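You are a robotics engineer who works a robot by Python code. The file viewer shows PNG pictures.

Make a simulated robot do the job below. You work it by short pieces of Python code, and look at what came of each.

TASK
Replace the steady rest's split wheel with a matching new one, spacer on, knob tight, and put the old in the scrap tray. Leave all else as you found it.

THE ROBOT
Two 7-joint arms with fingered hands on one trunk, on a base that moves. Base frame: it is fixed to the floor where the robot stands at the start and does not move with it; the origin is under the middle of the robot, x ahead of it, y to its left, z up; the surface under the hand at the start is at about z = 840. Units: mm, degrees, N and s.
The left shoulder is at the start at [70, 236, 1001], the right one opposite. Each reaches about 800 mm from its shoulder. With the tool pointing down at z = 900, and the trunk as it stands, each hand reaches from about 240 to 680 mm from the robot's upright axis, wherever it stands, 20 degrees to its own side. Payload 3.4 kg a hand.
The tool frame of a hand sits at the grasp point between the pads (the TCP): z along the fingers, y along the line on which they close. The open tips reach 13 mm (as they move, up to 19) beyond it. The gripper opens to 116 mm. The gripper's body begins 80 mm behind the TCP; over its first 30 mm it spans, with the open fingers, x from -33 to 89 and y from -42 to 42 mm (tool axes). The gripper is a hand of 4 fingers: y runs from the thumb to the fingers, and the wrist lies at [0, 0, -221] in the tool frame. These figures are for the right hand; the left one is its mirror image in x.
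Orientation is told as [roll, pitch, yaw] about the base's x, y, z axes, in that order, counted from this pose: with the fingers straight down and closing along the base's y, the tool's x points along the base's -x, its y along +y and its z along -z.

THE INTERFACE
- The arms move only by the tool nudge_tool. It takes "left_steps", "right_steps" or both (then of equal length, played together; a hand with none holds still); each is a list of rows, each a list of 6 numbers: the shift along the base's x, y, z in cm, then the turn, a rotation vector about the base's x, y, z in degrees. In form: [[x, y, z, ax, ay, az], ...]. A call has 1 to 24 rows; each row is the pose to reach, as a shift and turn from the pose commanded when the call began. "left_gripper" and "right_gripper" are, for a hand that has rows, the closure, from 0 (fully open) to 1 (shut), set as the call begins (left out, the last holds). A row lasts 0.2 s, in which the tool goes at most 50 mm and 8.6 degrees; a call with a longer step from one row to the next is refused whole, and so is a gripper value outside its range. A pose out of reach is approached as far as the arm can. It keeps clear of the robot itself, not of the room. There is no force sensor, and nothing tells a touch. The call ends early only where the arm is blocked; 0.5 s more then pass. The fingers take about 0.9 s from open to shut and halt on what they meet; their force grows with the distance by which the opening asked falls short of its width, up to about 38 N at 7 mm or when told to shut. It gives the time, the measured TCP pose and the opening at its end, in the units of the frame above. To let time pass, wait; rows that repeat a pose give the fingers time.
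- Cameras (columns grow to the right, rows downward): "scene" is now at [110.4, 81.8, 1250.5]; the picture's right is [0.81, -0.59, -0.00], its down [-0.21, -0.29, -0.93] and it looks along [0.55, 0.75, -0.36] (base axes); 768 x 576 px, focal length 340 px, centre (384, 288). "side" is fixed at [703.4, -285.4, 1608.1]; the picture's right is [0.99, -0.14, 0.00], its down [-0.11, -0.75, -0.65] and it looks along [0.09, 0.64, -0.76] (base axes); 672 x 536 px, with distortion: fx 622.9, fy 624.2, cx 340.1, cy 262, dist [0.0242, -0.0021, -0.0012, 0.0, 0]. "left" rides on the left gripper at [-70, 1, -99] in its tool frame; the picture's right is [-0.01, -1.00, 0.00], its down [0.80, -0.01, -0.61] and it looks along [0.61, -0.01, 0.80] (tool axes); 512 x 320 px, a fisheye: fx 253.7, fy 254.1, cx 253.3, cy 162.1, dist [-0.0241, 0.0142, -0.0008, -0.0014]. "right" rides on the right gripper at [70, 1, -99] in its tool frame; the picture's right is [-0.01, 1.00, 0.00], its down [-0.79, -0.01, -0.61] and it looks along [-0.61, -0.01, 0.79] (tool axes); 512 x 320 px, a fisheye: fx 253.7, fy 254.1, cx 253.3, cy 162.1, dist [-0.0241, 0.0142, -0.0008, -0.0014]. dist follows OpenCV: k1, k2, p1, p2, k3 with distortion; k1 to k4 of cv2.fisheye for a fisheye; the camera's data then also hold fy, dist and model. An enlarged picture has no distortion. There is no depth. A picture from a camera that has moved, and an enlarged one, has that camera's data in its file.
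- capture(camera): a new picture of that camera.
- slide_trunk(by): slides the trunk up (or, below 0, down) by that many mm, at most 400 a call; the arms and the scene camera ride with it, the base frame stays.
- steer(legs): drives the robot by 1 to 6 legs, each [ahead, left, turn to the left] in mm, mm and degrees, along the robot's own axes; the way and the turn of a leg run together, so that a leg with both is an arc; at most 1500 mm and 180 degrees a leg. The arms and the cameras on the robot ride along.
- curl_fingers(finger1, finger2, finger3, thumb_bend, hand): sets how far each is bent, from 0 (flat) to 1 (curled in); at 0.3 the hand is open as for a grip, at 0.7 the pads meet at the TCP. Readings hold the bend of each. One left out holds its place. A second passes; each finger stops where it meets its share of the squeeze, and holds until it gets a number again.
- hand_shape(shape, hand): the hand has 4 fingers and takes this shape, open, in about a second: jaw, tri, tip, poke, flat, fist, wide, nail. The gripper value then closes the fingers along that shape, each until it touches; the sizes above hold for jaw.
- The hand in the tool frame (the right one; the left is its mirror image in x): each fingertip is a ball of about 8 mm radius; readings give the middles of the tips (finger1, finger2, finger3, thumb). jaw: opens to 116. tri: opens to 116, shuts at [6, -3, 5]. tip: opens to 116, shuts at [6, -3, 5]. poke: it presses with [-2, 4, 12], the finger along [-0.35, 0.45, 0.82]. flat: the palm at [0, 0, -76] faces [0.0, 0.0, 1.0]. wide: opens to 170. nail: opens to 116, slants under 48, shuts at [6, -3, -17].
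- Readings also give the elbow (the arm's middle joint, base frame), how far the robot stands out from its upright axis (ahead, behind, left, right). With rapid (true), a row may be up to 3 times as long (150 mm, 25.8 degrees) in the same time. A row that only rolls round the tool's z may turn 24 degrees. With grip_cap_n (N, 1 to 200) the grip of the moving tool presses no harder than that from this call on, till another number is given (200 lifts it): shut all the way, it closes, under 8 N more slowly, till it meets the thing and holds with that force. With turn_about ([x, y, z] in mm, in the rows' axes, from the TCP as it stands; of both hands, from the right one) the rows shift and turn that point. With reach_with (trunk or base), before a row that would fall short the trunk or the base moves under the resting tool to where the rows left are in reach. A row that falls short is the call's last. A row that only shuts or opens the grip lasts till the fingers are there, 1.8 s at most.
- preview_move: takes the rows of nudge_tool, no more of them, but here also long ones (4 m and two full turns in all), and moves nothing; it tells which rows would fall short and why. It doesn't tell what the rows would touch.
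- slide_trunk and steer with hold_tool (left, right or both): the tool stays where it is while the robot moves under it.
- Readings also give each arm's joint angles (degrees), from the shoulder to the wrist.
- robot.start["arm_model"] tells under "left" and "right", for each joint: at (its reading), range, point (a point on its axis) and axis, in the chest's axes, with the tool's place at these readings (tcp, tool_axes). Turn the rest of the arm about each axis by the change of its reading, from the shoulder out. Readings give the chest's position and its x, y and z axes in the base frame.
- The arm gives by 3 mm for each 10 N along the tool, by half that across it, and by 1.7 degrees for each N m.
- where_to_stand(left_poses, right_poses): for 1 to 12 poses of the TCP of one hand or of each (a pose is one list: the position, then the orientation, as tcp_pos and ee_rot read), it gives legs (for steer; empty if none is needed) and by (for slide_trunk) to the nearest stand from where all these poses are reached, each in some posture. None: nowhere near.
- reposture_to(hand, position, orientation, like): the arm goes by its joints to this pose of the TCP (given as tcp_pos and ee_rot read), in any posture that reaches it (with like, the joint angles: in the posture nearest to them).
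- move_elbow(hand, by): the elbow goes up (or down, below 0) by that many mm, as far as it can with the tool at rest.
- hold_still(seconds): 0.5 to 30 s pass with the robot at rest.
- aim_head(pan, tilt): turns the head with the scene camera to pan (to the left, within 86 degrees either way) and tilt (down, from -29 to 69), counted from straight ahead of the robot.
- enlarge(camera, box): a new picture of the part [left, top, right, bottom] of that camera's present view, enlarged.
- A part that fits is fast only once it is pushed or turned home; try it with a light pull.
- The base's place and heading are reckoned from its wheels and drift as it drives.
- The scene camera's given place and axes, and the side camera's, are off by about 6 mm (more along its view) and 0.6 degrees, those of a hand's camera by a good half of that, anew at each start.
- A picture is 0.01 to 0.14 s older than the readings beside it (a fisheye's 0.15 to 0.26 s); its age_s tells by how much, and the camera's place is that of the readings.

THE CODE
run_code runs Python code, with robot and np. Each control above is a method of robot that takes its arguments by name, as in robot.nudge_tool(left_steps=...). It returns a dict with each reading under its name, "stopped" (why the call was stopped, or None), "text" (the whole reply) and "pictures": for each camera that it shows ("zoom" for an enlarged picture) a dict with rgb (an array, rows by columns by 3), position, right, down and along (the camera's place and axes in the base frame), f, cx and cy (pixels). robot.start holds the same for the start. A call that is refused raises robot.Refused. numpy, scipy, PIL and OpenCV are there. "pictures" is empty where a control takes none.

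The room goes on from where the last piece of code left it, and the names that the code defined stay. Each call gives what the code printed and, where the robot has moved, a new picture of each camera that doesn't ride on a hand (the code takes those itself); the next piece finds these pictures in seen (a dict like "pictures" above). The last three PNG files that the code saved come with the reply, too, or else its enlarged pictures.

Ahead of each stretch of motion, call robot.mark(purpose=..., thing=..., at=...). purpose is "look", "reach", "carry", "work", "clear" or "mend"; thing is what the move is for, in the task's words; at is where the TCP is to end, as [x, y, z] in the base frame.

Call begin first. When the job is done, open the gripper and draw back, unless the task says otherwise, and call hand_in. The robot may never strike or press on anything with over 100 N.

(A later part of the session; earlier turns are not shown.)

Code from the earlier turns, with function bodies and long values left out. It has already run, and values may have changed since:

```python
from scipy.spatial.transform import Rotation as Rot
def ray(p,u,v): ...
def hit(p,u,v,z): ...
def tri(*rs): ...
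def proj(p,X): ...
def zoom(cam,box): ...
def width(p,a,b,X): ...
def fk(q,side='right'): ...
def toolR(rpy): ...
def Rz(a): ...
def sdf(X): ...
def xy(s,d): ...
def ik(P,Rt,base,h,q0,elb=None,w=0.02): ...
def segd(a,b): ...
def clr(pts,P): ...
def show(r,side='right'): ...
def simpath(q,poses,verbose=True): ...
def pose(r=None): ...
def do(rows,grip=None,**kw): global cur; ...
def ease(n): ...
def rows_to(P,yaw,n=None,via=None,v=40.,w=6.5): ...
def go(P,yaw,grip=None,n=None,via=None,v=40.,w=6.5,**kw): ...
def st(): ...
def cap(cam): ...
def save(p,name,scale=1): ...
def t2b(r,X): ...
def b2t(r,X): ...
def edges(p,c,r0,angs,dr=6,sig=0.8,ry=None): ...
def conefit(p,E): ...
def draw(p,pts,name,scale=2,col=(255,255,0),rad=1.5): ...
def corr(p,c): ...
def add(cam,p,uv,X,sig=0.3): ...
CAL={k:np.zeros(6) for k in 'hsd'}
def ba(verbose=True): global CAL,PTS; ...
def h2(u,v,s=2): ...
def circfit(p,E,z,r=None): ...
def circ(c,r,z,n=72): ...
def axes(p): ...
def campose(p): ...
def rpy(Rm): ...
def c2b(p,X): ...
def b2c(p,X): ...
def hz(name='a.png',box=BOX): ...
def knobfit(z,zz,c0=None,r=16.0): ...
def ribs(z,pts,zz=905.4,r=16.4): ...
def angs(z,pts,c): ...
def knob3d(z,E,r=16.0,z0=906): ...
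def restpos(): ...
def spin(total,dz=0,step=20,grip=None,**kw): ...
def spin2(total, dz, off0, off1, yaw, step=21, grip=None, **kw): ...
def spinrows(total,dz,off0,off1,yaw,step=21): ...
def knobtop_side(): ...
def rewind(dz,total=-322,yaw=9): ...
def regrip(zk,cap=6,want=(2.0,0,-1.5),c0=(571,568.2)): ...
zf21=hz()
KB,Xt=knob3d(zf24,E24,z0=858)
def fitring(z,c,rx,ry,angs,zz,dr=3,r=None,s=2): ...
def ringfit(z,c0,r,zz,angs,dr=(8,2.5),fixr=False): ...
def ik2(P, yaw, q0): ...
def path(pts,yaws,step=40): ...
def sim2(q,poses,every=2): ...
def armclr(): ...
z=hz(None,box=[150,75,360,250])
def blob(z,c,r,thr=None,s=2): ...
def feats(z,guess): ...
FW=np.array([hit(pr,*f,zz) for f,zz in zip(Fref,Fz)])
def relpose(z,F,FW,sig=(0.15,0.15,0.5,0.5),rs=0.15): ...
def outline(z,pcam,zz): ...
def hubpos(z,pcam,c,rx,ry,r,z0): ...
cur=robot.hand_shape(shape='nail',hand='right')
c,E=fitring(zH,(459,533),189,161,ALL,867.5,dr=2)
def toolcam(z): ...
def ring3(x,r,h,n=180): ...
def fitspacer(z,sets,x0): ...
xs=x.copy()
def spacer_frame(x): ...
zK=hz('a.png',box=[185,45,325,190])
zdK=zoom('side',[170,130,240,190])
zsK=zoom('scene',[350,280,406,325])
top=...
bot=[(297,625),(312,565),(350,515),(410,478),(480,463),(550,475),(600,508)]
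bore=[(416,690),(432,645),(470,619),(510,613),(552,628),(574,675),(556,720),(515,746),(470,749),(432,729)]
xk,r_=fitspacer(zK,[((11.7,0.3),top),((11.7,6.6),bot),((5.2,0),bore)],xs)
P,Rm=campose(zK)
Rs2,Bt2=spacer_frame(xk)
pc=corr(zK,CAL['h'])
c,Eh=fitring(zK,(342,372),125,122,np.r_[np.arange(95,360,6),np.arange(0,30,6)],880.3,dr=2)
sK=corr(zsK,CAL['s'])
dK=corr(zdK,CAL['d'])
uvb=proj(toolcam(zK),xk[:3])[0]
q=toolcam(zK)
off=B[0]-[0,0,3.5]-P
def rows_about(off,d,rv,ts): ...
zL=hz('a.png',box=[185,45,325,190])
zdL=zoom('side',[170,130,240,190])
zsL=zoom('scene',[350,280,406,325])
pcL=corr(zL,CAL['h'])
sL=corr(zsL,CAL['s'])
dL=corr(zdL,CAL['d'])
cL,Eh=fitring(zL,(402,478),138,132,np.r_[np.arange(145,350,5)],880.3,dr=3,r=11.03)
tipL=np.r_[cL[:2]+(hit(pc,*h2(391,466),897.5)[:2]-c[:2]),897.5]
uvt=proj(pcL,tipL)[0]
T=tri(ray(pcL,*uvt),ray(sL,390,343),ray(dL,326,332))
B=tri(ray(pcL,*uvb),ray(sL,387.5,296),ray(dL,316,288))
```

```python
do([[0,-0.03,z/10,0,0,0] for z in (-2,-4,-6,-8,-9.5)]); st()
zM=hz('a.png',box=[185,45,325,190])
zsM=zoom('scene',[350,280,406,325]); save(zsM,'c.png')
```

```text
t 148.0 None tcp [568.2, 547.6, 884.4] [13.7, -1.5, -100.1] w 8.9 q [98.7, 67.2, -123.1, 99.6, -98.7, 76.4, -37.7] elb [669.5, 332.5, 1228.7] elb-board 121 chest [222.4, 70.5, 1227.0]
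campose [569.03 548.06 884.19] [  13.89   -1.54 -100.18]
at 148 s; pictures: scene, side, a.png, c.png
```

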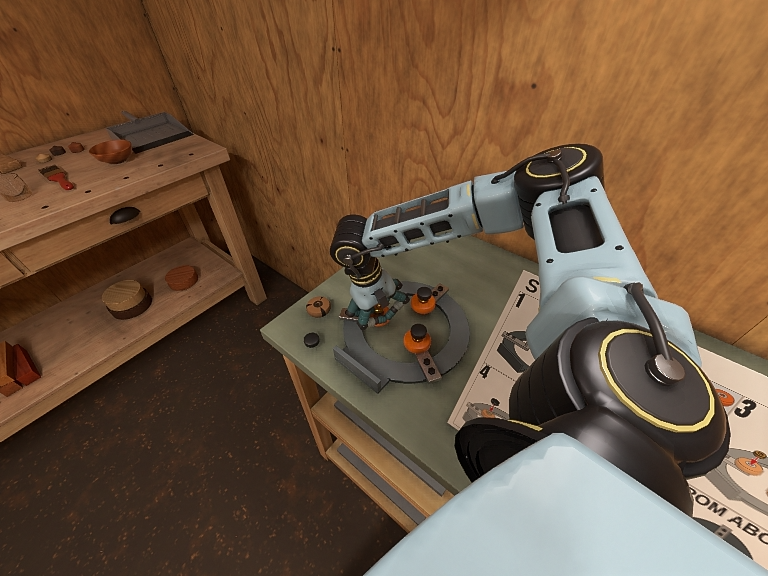

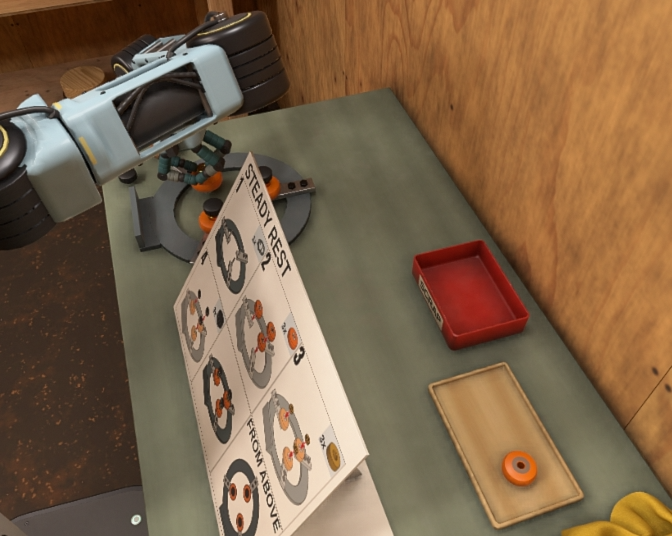

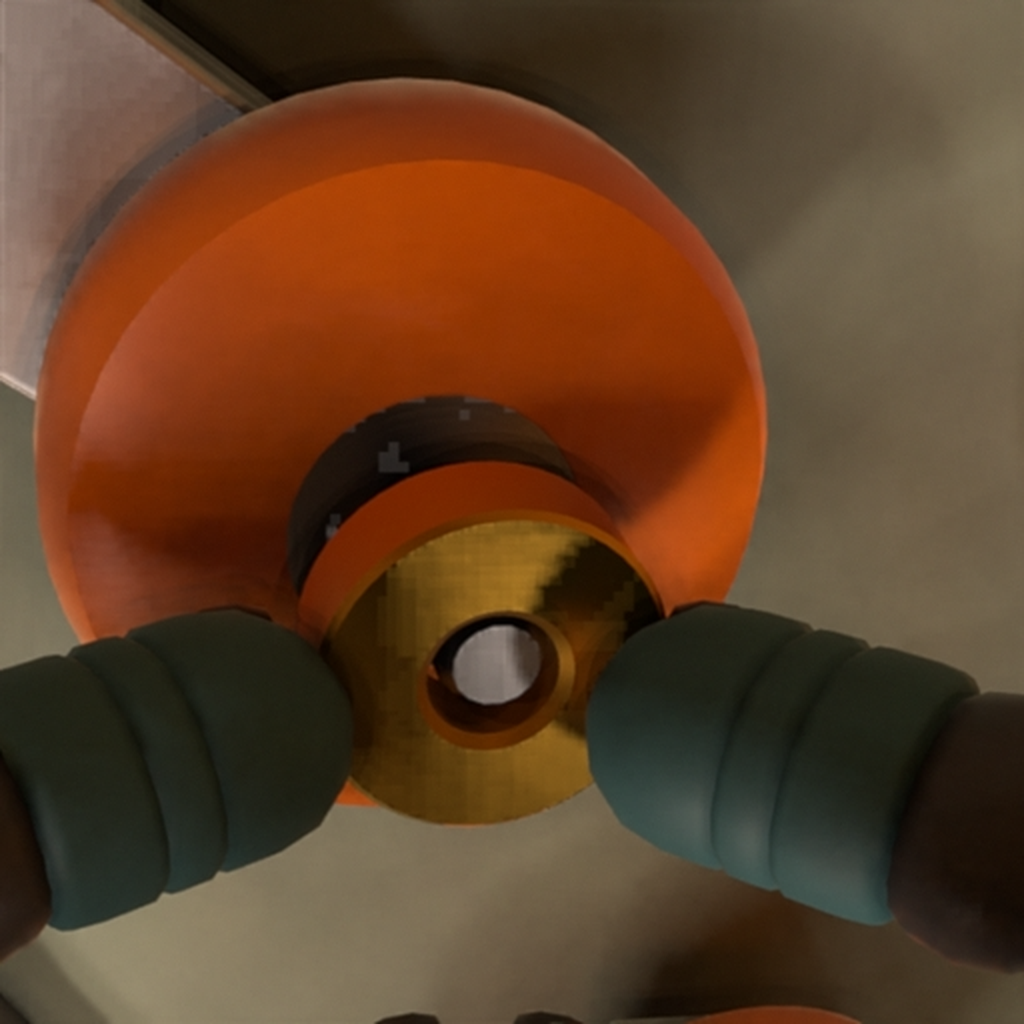

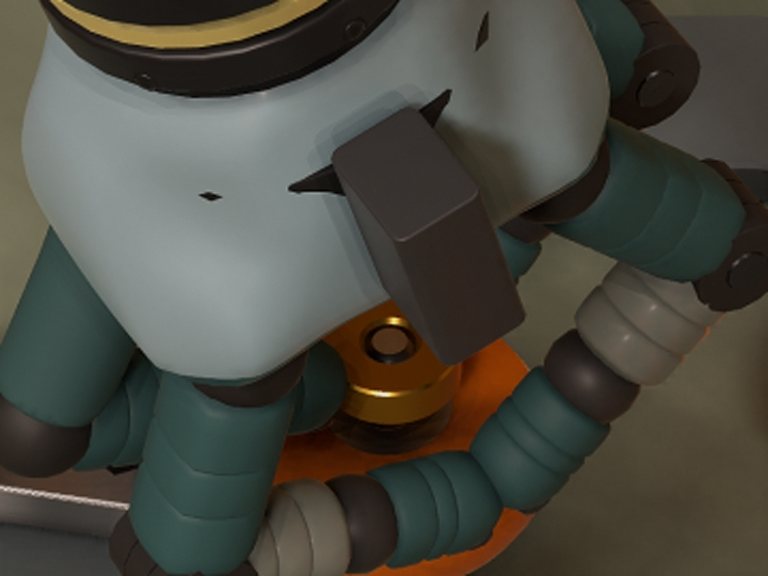

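```python
do([[0,0,z/10,0,0,0] for z in (-2.5,-5,-6.5)]); st()
robot.mark(purpose='clear',thing='spacer',at=[569,548,925])
do([[0,0,0,0,0,0]],grip=1-33/116,grip_cap_n=10); st(); print(cur['right_fingertips'])
zN=hz('a.png',box=[185,45,325,190])
```

```text
t 148.9 None tcp [568.7, 547.4, 878.3] [13.7, -1.5, -100.1] w 8.9 q [97.8, 66.7, -123.3, 99.0, -99.0, 75.4, -37.5] elb [669.7, 333.9, 1229.9] elb-board 122 chest [222.5, 70.5, 1227.0]
t 150.1 None tcp [568.3, 547.3, 877.4] [13.7, -1.5, -100.1] w 32.5 q [97.7, 66.8, -123.3, 99.0, -99.0, 75.3, -37.6] elb [669.7, 333.9, 1229.9] elb-board 122 chest [222.4, 70.3, 1227.0]
[[19.6, 23.6, -16.5], [-19.9, 23.8, -17.4], [-18.3, -24.3, -17.4], [18.3, -24.0, -16.8]]
campose [568.65 547.86 877.34] [  13.75   -1.62 -100.2 ]
at 150 s; pictures: scene, side, a.png
```

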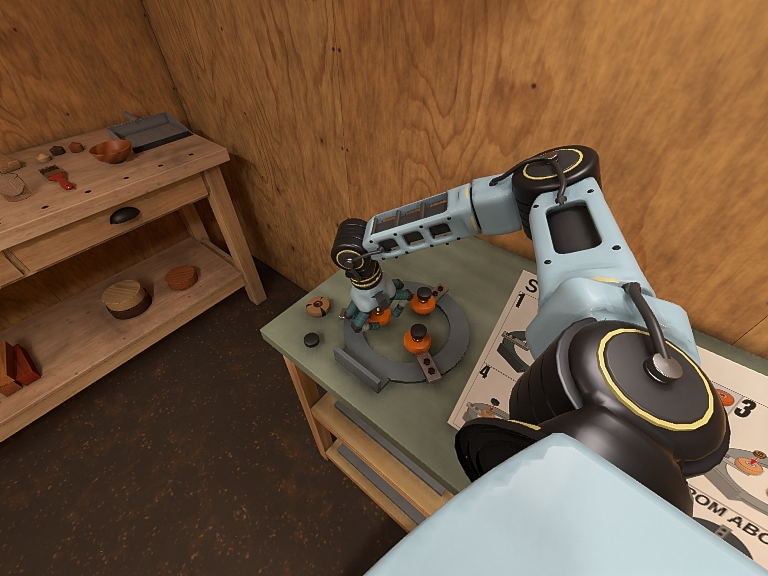

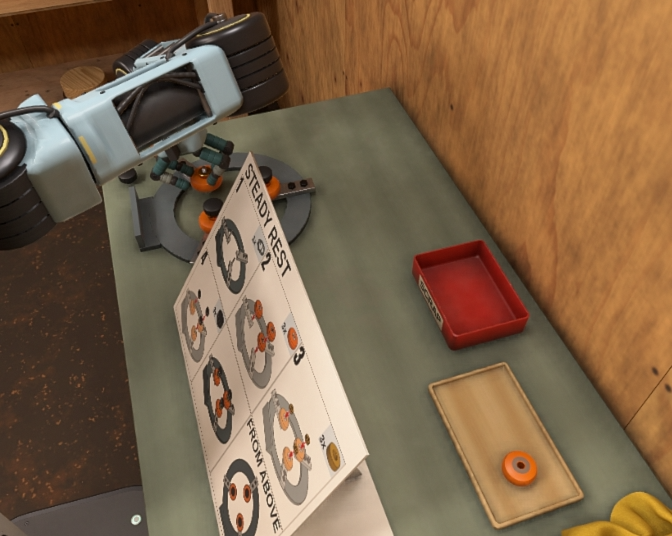

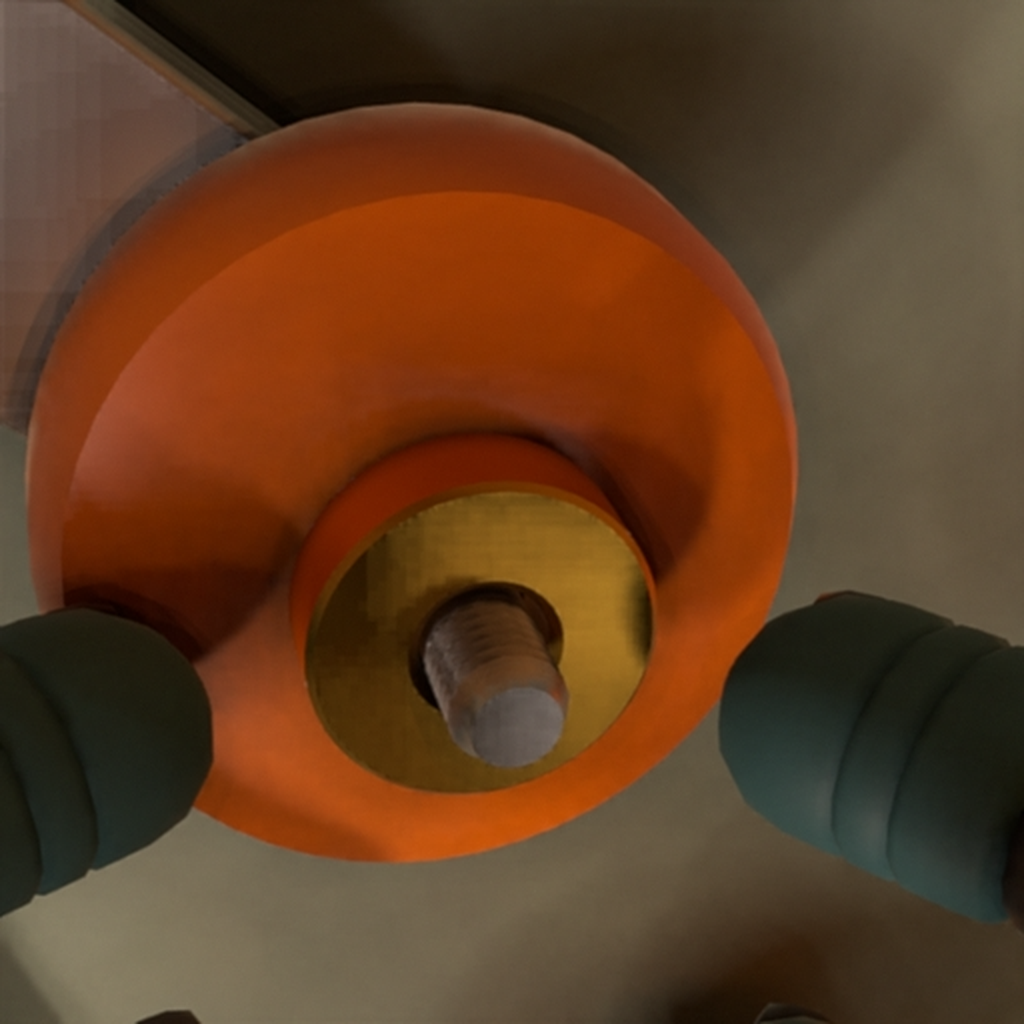

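```python
robot.mark(purpose='reach',thing='knob',at=[428.5,613.5,857])
P,Rm=campose(zN); tgt=np.array([428.3,613.5,915.]); rv=Rot.from_matrix(toolR([0,0,-40])@Rm.T).as_rotvec(degrees=True)
rows=[[0,0,1.0,0,0,0],[0,0,2.6,0,0,0],[0,0,4.2,0,0,0]]
for t in ease(9):
    d=(tgt-P)*[t,t,0]; d[2]=42+(tgt[2]-P[2]-42)*t+18*np.sin(np.pi*t); rows.append(np.r_[d/10,rv*t])
do(rows); st()
cur=robot.hand_shape(shape='jaw',hand='right'); st()
zO=hz('a.png',box=[185,35,325,170])
zdO=zoom('side',[170,140,240,200]); save(zdO,'b.png')
c,E=knobfit(zO,858,c0=KB[:2]); print(c,knob3d(zO,E,z0=858)); draw(zO,[E],'a.png')
```

```text
Traceback (most recent call last):
  File "code85", line 7, in <module>
    do(rows); st()
    ~~^^^^^^
  File "code13", line 10, in do
    cur=robot.nudge_tool(**a); LOG.append({k:v for k,v in cur.items() if k!='pictures'})
Refused: row 8 steps farther than a row can; nothing moved
at 150 s; pictures: scene, side
```

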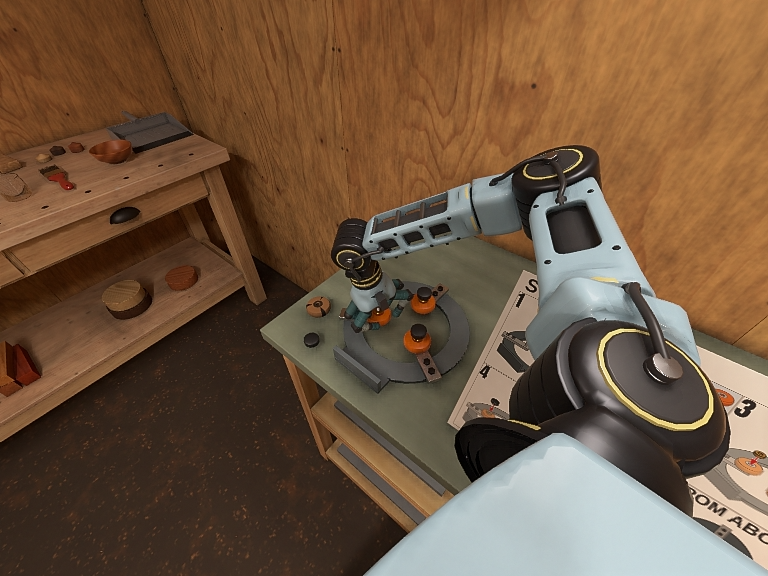

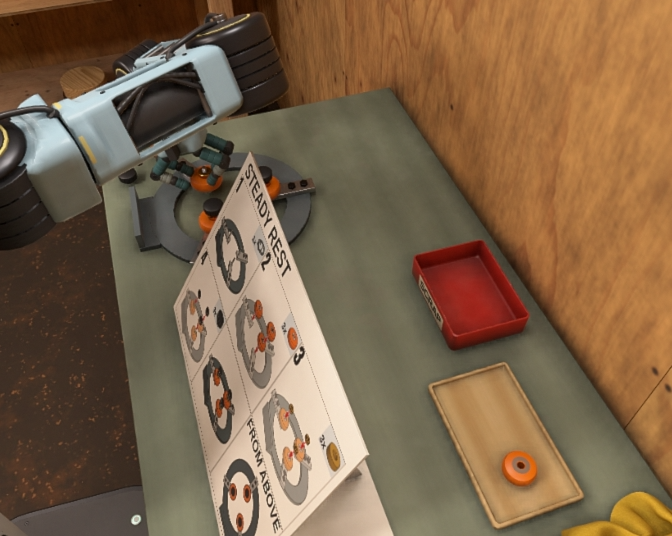

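```python
rows=[[0,0,1.0,0,0,0],[0,0,2.6,0,0,0],[0,0,4.2,0,0,0]]
for t in ease(10):
    d=(tgt-P)*[t,t,0]; d[2]=42+(tgt[2]-P[2]-42)*t+18*np.sin(np.pi*t); rows.append(np.r_[d/10,rv*t])
do(rows); st()
cur=robot.hand_shape(shape='jaw',hand='right'); st()
zO=hz('a.png',box=[185,35,325,170])
zdO=zoom('side',[170,140,240,200]); save(zdO,'b.png')
c,E=knobfit(zO,858,c0=KB[:2]); print(c,knob3d(zO,E,z0=858)); draw(zO,[E],'a.png')
```

```text
t 153.3 None tcp [426.7, 614.3, 917.7] [0.2, 0.0, -39.8] w 32.9 q [96.0, 50.5, -113.6, 89.6, -86.0, 71.0, -94.5] elb [613.8, 390.4, 1234.3] elb-board 147 chest [223.9, 70.7, 1227.4]
t 154.2 None tcp [426.5, 614.0, 917.2] [0.2, -0.1, -39.8] w 115.7 q [96.0, 50.3, -113.6, 89.5, -86.0, 71.1, -94.3] elb [613.9, 389.7, 1236.3] elb-board 148 chest [223.9, 70.8, 1227.4]
campose [425.87 614.35 915.12] [  0.11  -0.02 -39.92]
[427.14 614.91  15.85] (array([427.68, 614.46, 856.52]), array([-1.3 ,  1.13, 58.6 ]))
at 154 s; pictures: scene, side, b.png, a.png
```

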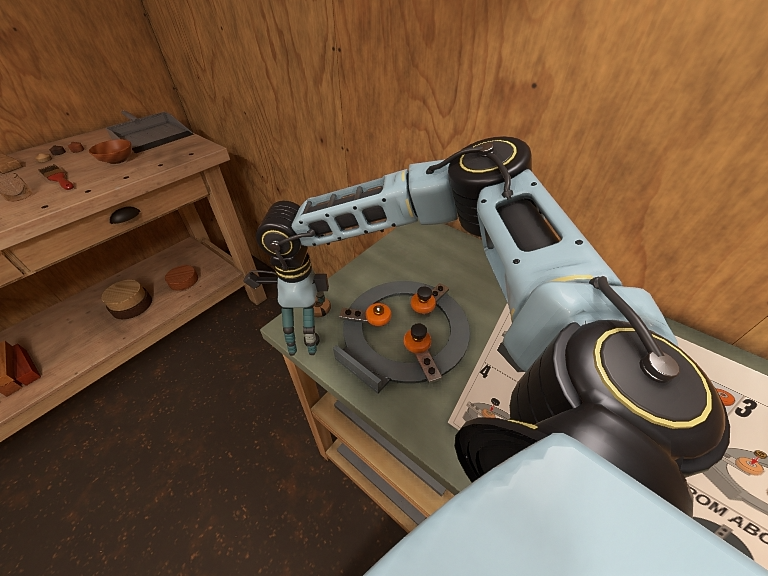

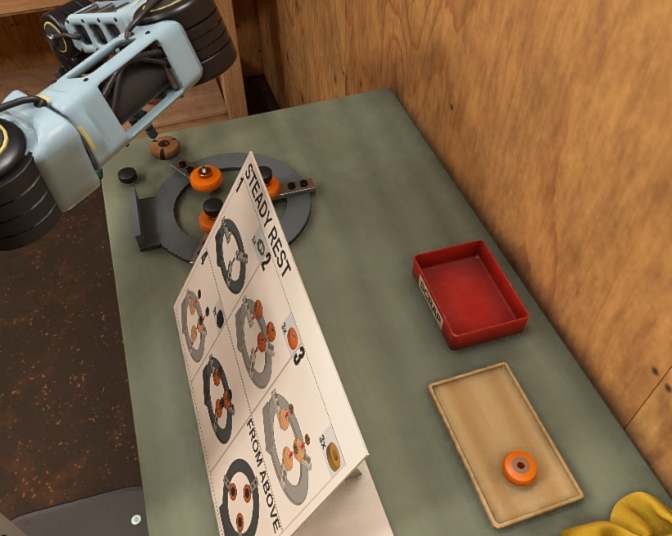

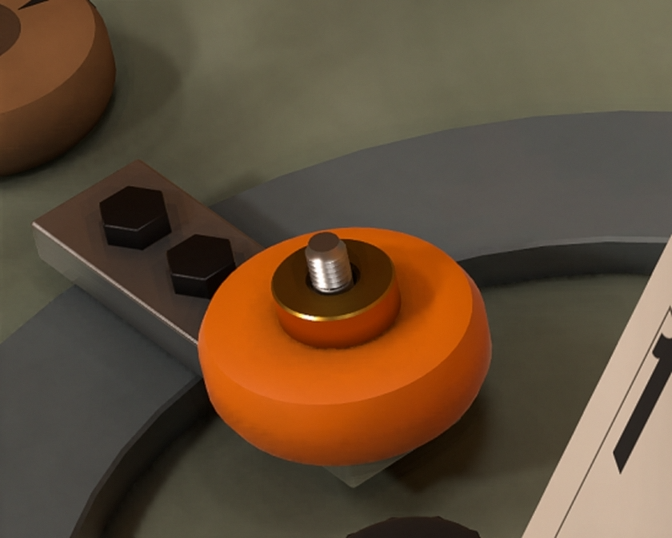

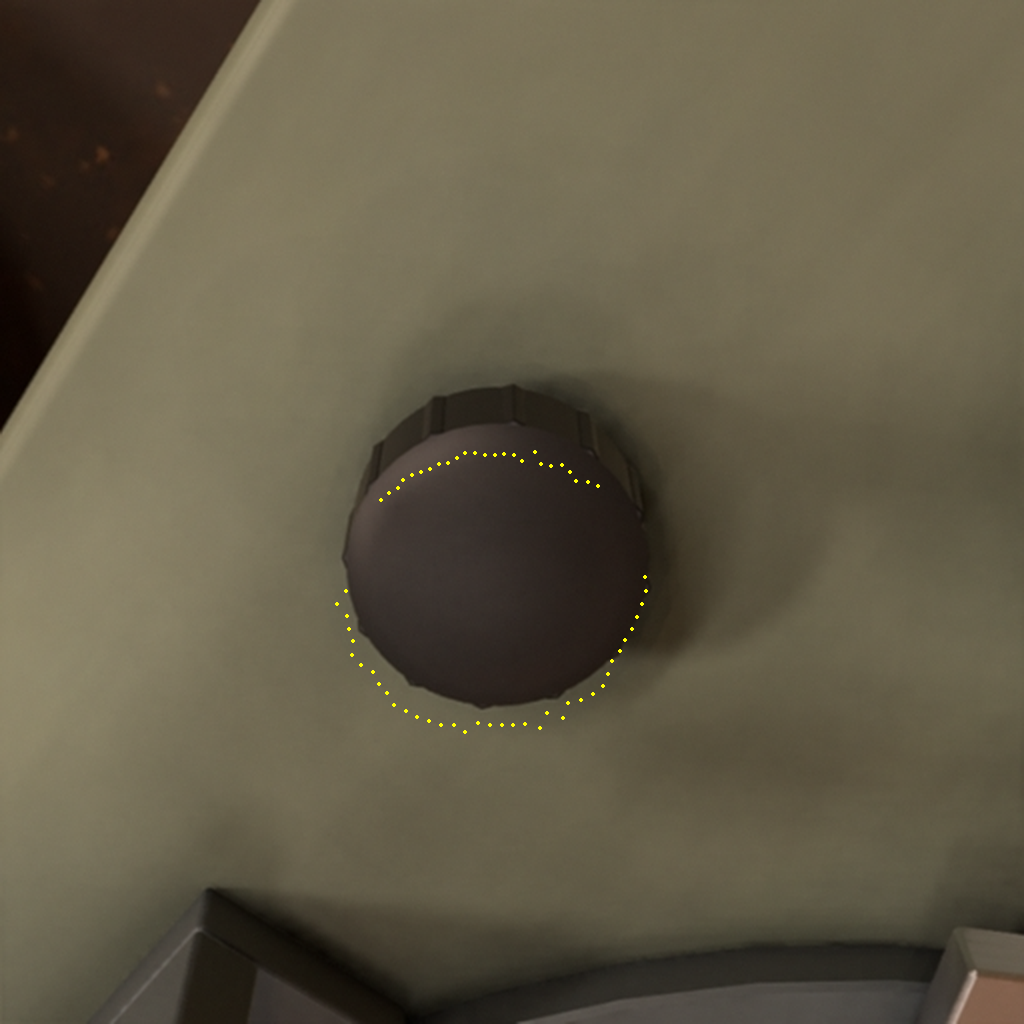

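```python
ANG=np.r_[np.arange(-5,185,5),np.arange(220,320,4)]
c,E=fitring(zO,(497,565),151,141,ANG,857.5,dr=3); X,Xt=knob3d(zO,E,z0=858); print(c,X,Xt)
P,Rm=campose(zO); d=Rm@(Xt-[1.8,0,2.0]); print(d)
do([[0,0,0,0,0,0]]+[list(d/10*t)+[-0.1*t,0,0] for t in ease(6)],grip=1-36/116,grip_cap_n=15); st()
def knobfind(z,want,dr=(16,6,2.5)):
    pc=corr(z,CAL['h']); X=c2b(z,want)[0]; c0=X[:2]
    # coarse: dark blob nearest the expected place
    for d_ in dr:
        uv=proj(pc,circ(c0,16,X[2])); lo,hi=uv.min(0),uv.max(0)
        E=edges(z,(lo+hi)/2,(hi-lo)[0]/2,np.r_[np.arange(-5,185,5)] if d_>10 else ANG,dr=d_,ry=(hi-lo)[1]/2)
        c0=circfit(pc,E,X[2],16.0)[:2]
    return knob3d(z,E,z0=X[2])+(E,)
zP=hz(None); X,Xt,E=knobfind(zP,[1.8,0,2.0]); print(X,Xt); draw(zP,[E],'a.png')
```

```text
[425.4  617.32  16.  ] [425.41 617.31 857.48] [ 2.27  1.87 57.65]
[  0.91   1.81 -55.64]
t 157.5 None tcp [428.7, 615.8, 859.5] [0.2, -0.1, -39.8] w 35.1 q [89.1, 47.5, -114.7, 84.4, -88.2, 64.7, -95.4] elb [603.2, 397.1, 1211.2] elb-board 135 chest [223.8, 70.8, 1227.4]
campose [430.58 616.16 859.33] [  0.16  -0.02 -39.87]
[427.77 617.19 858.1 ] [ 2.82 -1.01  1.22]
at 157 s; pictures: scene, side, a.png
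```

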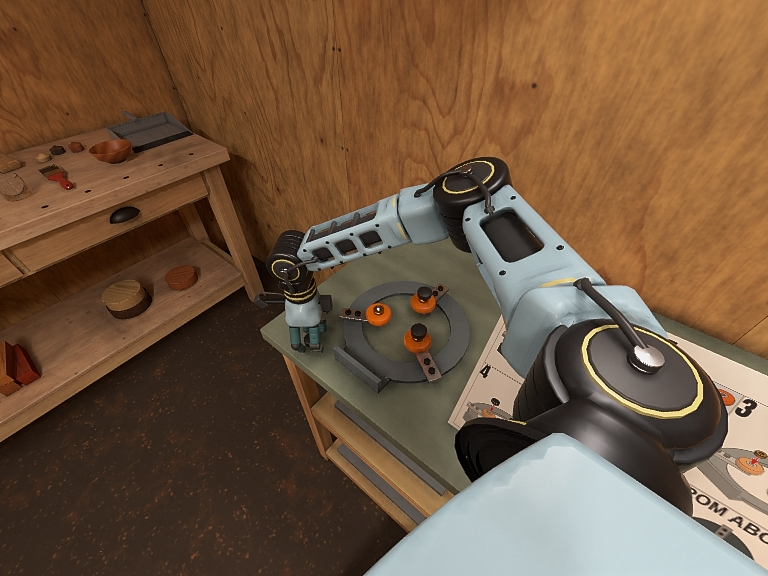

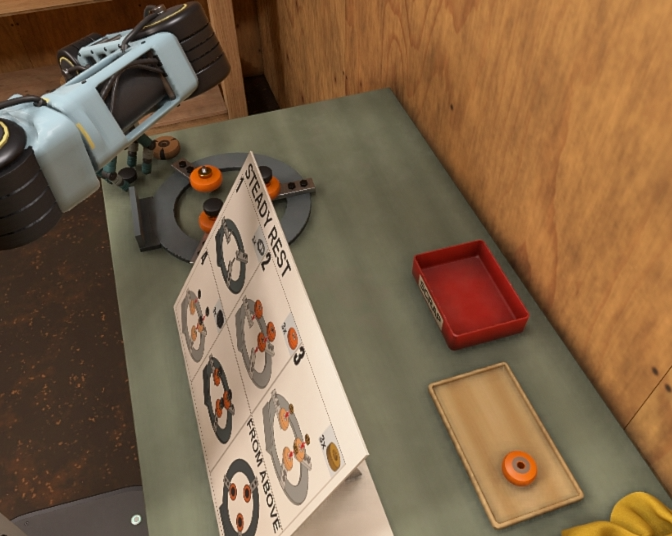

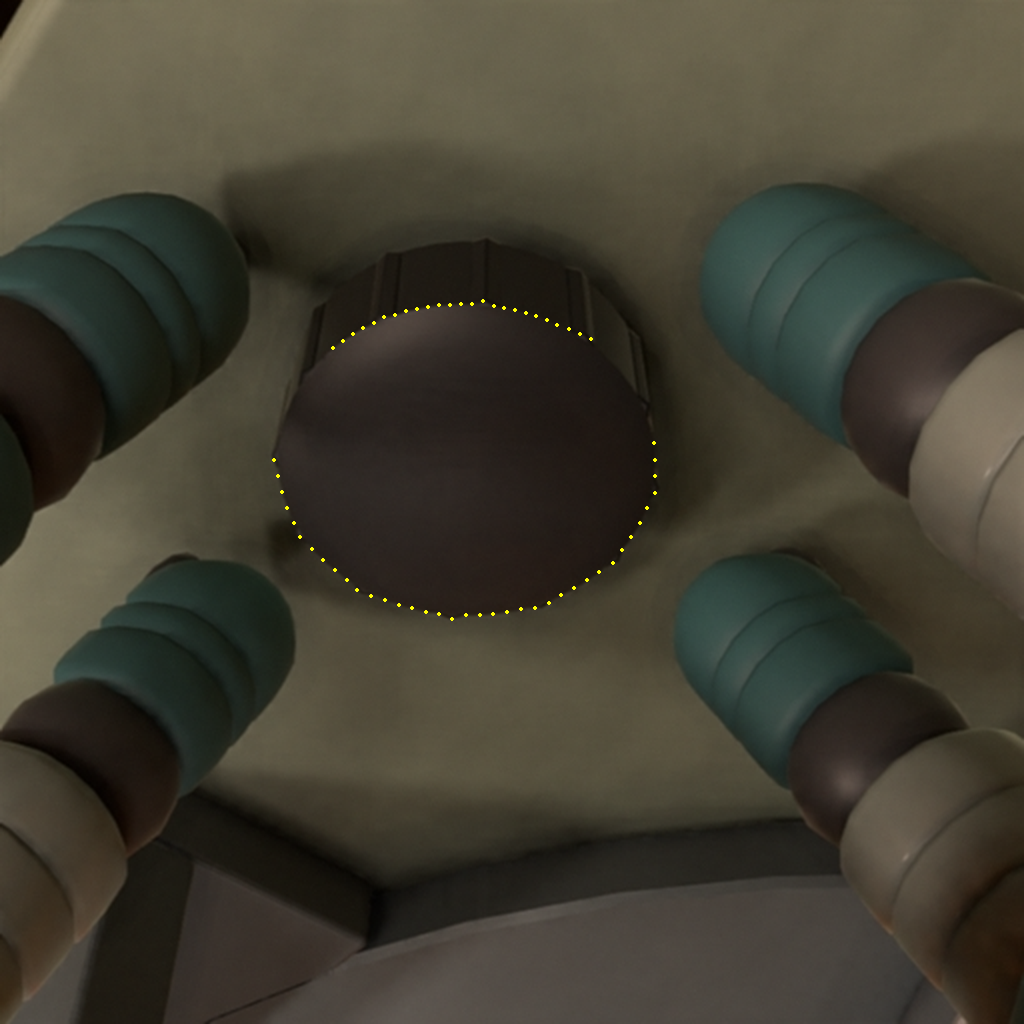

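```python
P,Rm=campose(zP); d=Rm@(Xt-[2.0,0,-1.7])
do([list(d/10)+[0,0,0]]*2)
robot.mark(purpose='carry',thing='knob, onto the stud',at=[573,568.5,911])
do([[0,0,0,0,0,0]]*2,grip=1.0,grip_cap_n=6); st(); print(cur['right_fingertips'])
zQ=hz('a.png')
do([[0,0,0.4,0,0,0],[0,0,1.2,0,0,0]]); print(cur['right_fingertips'])
zR=hz('b.png')
```

```text
t 159.9 None tcp [426.8, 614.6, 858.1] [0.2, -0.1, -39.8] w 8.0 q [88.7, 47.2, -114.7, 84.3, -88.4, 64.4, -95.1] elb [600.9, 398.5, 1210.4] elb-board 136 chest [223.8, 70.8, 1227.4]
[[18.8, 7.7, 3.5], [-18.7, 9.6, 4.4], [-18.2, -5.4, 1.7], [19.5, -9.9, 3.6]]
campose [426.88 614.11 855.7 ] [  0.21  -0.09 -39.93]
[[19.2, 6.3, 3.2], [-18.7, 9.6, 4.4], [-18.2, -5.4, 1.7], [19.5, -9.9, 3.6]]
campose [425.74 616.46 869.3 ] [  0.1    0.   -39.92]
at 161 s; pictures: scene, side, a.png, b.png
```

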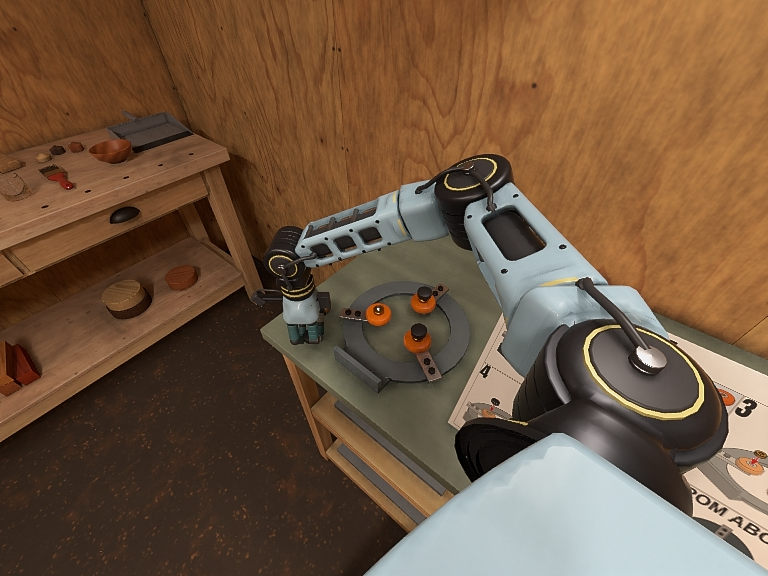

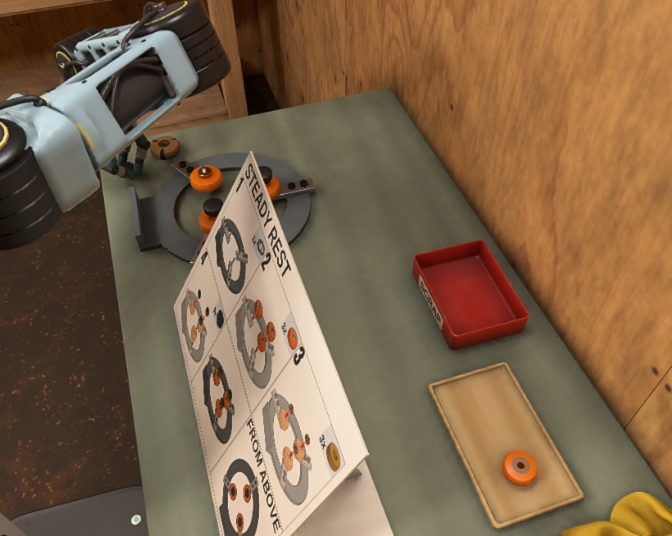

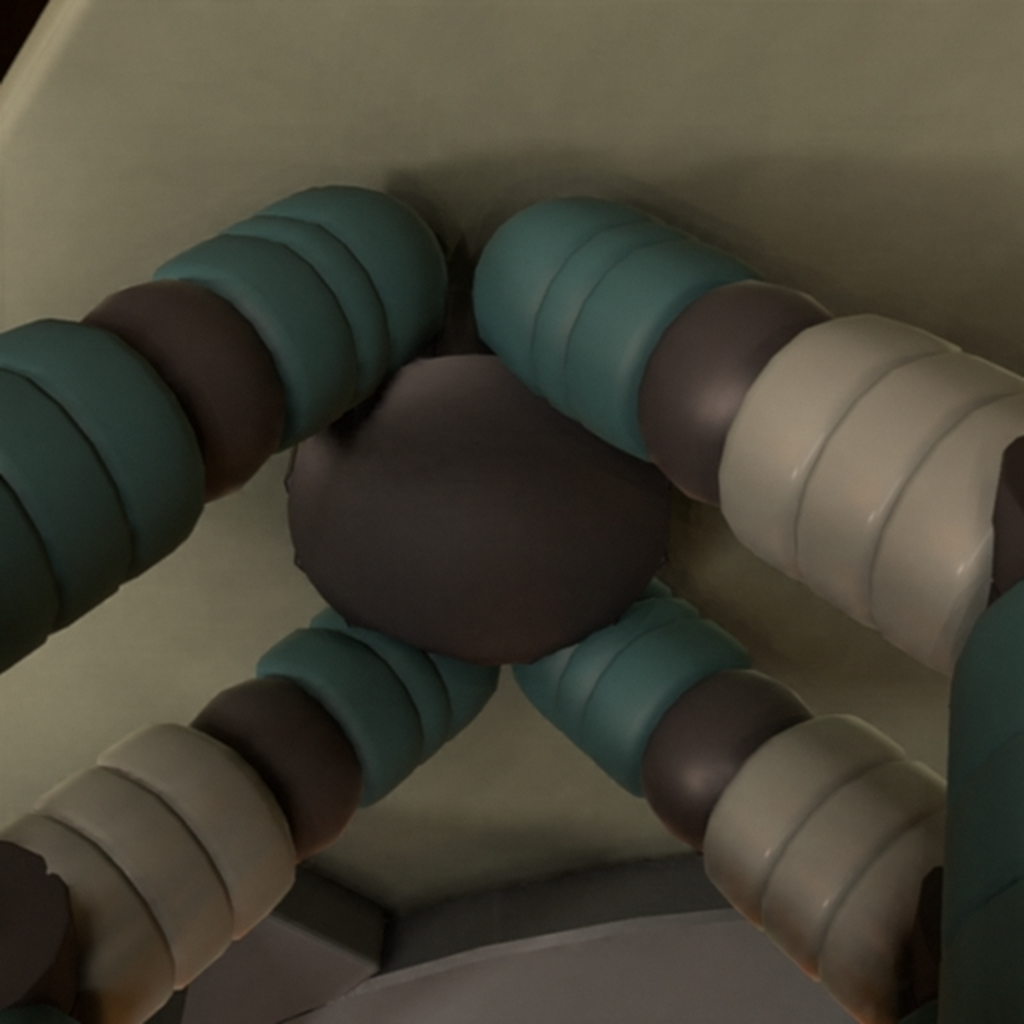

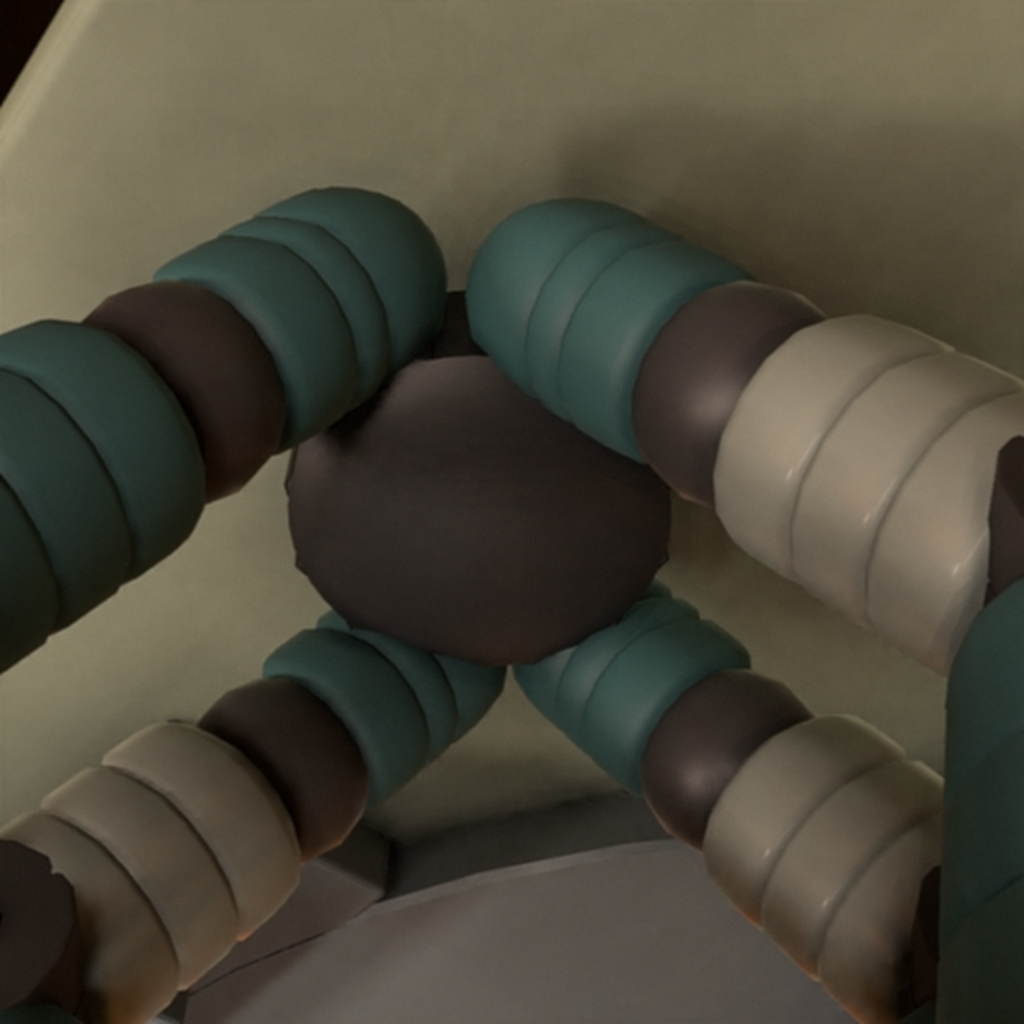

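```python
ANG2=np.r_[np.arange(-8,28,4),np.arange(68,112,4),np.arange(152,195,4),np.arange(252,272,3)]
c,E=fitring(zR,(479,510),190,154,ANG2,871,dr=2.5); X,KT=knob3d(zR,E,z0=871); print(X,KT)
P,Rm=campose(zR); Rt=toolR([0,0,9]); tgt=np.array([571.2,568.3,921.5])-Rt@KT
rv=Rot.from_matrix(Rt@Rm.T).as_rotvec(degrees=True)
rows=[[0,0,1.5,0,0,0],[0,0,3.5,0,0,0]]
for t in ease(10):
    d=(tgt-P)*[t,t,0]; d[2]=np.interp(t,[0,0.2,0.5,0.85,1],[45,62,72,66,tgt[2]-P[2]+8]); rows.append(np.r_[d/10,rv*t])
rows.append(np.r_[(tgt-P)/10+[0,0,0.3],rv]); rows.append(np.r_[(tgt-P)/10,rv])
do(rows); st(); print(armclr(),cur['right_fingertips'])
zS=hz('a.png',box=[165,50,345,215])
zdS=zoom('side',[170,130,240,190]); save(zdS,'b.png')
zsS=zoom('scene',[350,280,406,325]); save(zsS,'c.png')
```

```text
[425.25 617.   872.49] [ 0.72  0.1  -3.19]
t 164.1 None tcp [574.8, 567.8, 918.7] [-0.3, -0.3, 8.9] w 7.4 q [99.4, 75.9, -115.2, 97.8, -90.1, 74.2, -159.3] elb [690.4, 295.0, 1227.4] elb-board 120 chest [224.1, 70.2, 1222.2]
[116, 99, 243] [[19.2, 6.3, 3.2], [-18.7, 9.6, 4.4], [-18.8, -6.8, 3.1], [19.5, -9.9, 3.6]]
campose [574.83 567.23 918.81] [-0.23 -0.25  8.96]
at 164 s; pictures: scene, side, a.png, b.png, c.png
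```

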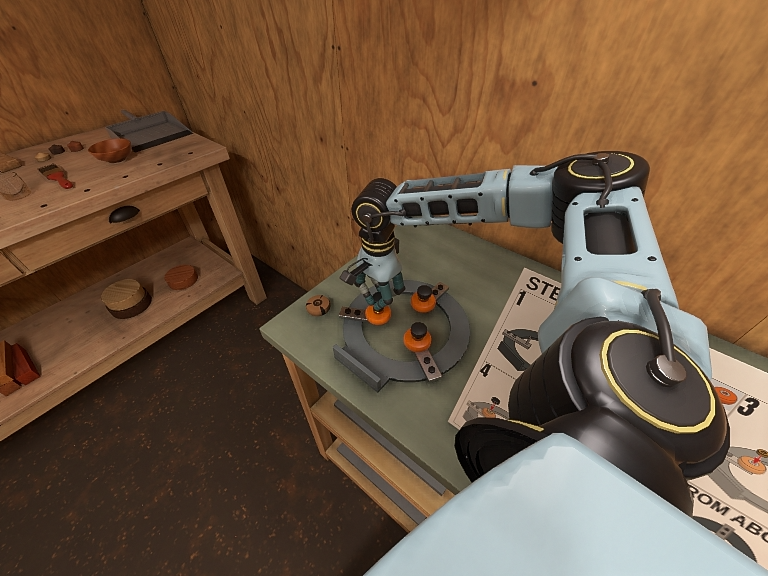

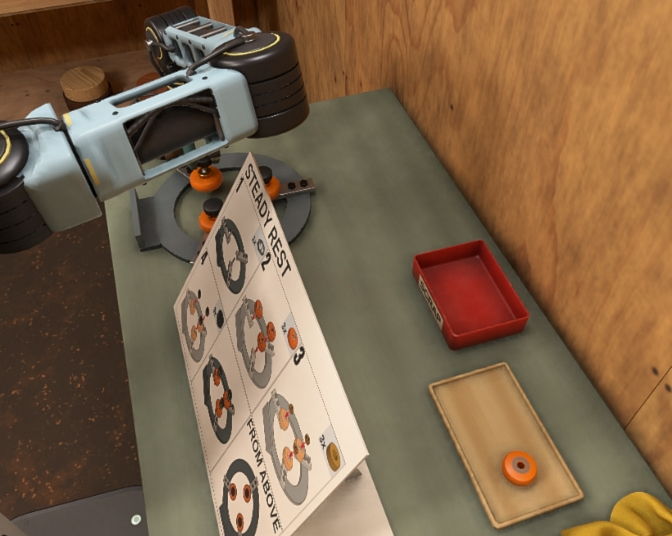

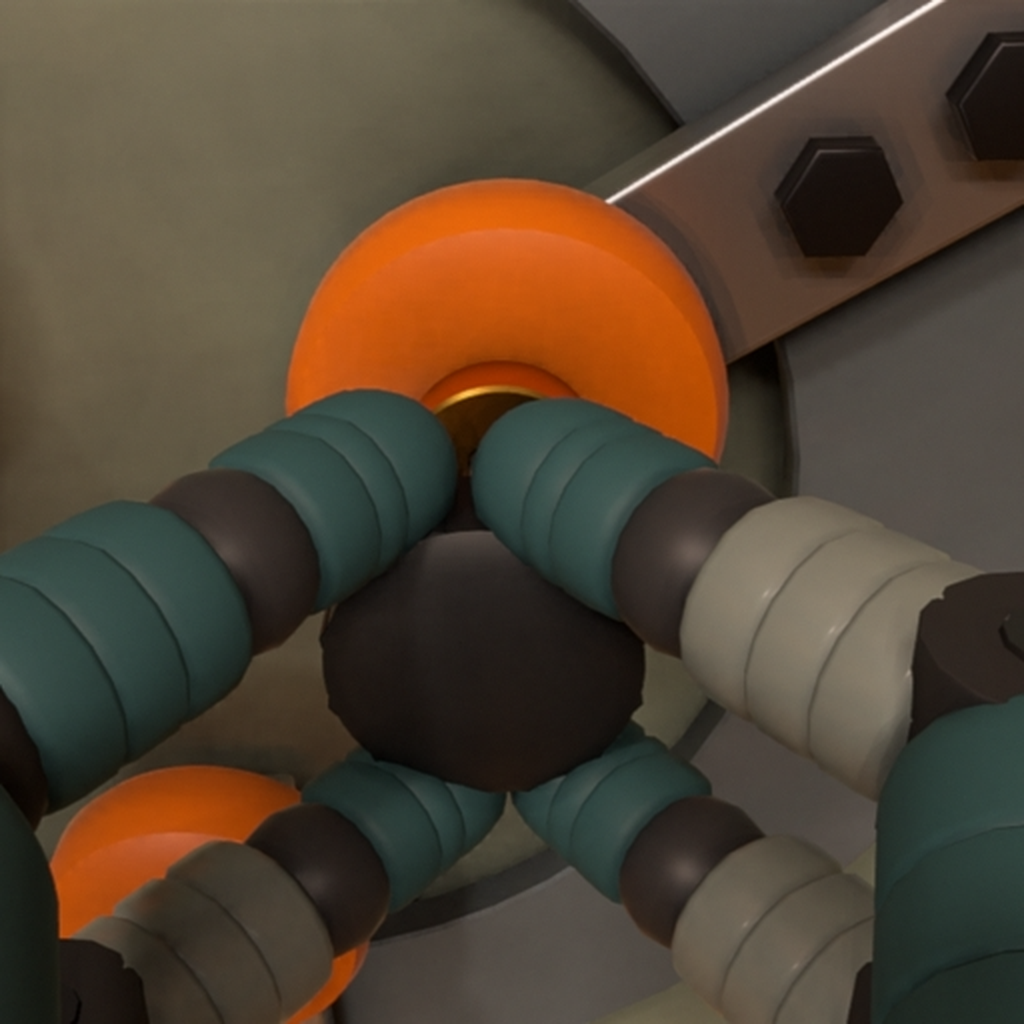

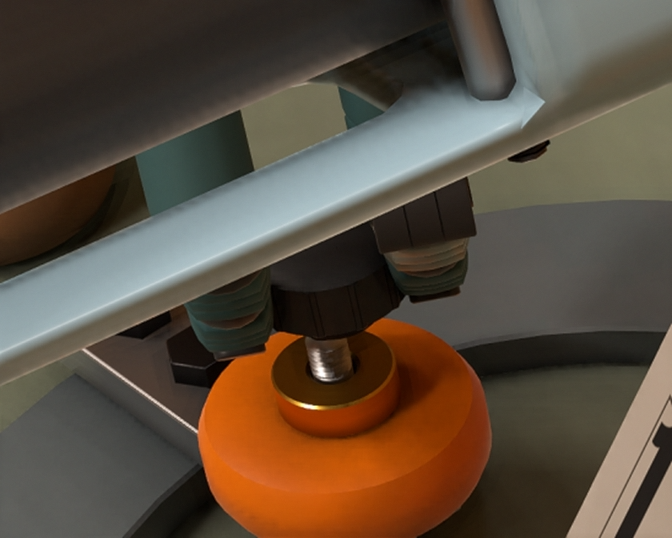

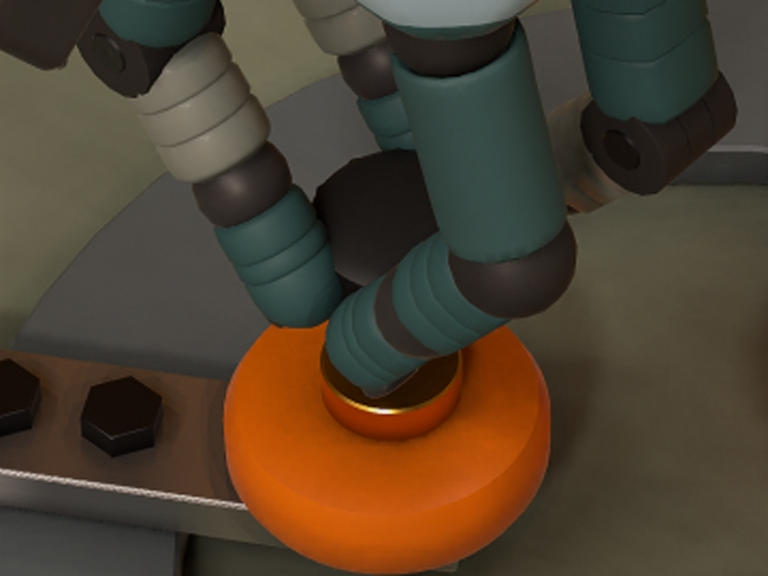

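```python
def align(z,kc,krx,kry,z0,wc,wrx,wry,wang,bolt=None):
    pc=corr(z,CAL['h'])
    c,E=fitring(z,kc,krx,kry,ANG2,z0,dr=2.5); X,Xt=knob3d(z,E,z0=z0)
    cw,Ew=fitring(z,wc,wrx,wry,wang,869,dr=5); cw2=circfit(pc,Ew,869,29.2)
    print('knob',X,Xt,'wheel',cw,cw2,'diff',X[:2]-cw2[:2])
    if bolt is not None:
        b=hit(pc,*blob(z,bolt,60),863); s_=b[:2]+(np.array([571.2,568.2])-FW[1][:2]); print(' stud by bolt',s_,'diff',X[:2]-s_)
    return E,Ew
E,Ew=align(zS,(484,662),160,130,921,(508,400),221,221,np.r_[np.arange(180,290,4),np.arange(300,372,4)],(840,199))
draw(zS,[E,Ew],'a.png')
E2_,Ew2=align(zf21,(483,483),192,156,916,(487,240),264,262,np.r_[np.arange(190,235,3),np.arange(310,350,3)])
draw(zf21,[E2_,Ew2],'b.png')
zd21b=z
```

```text
knob [574.07 567.18 921.83] [ 0.75  0.06 -3.02] wheel [570.08 569.06  28.06] [571.44 569.08  29.2 ] diff [ 2.63 -1.89]
 stud by bolt [570.55 568.37] diff [ 3.51 -1.19]
knob [570.65 567.27 916.01] [ 2.47  0.42 -1.63] wheel [571.25 567.58  28.49] [572.44 567.74  29.2 ] diff [-1.78 -0.47]
at 164 s; pictures: a.png, b.png
```

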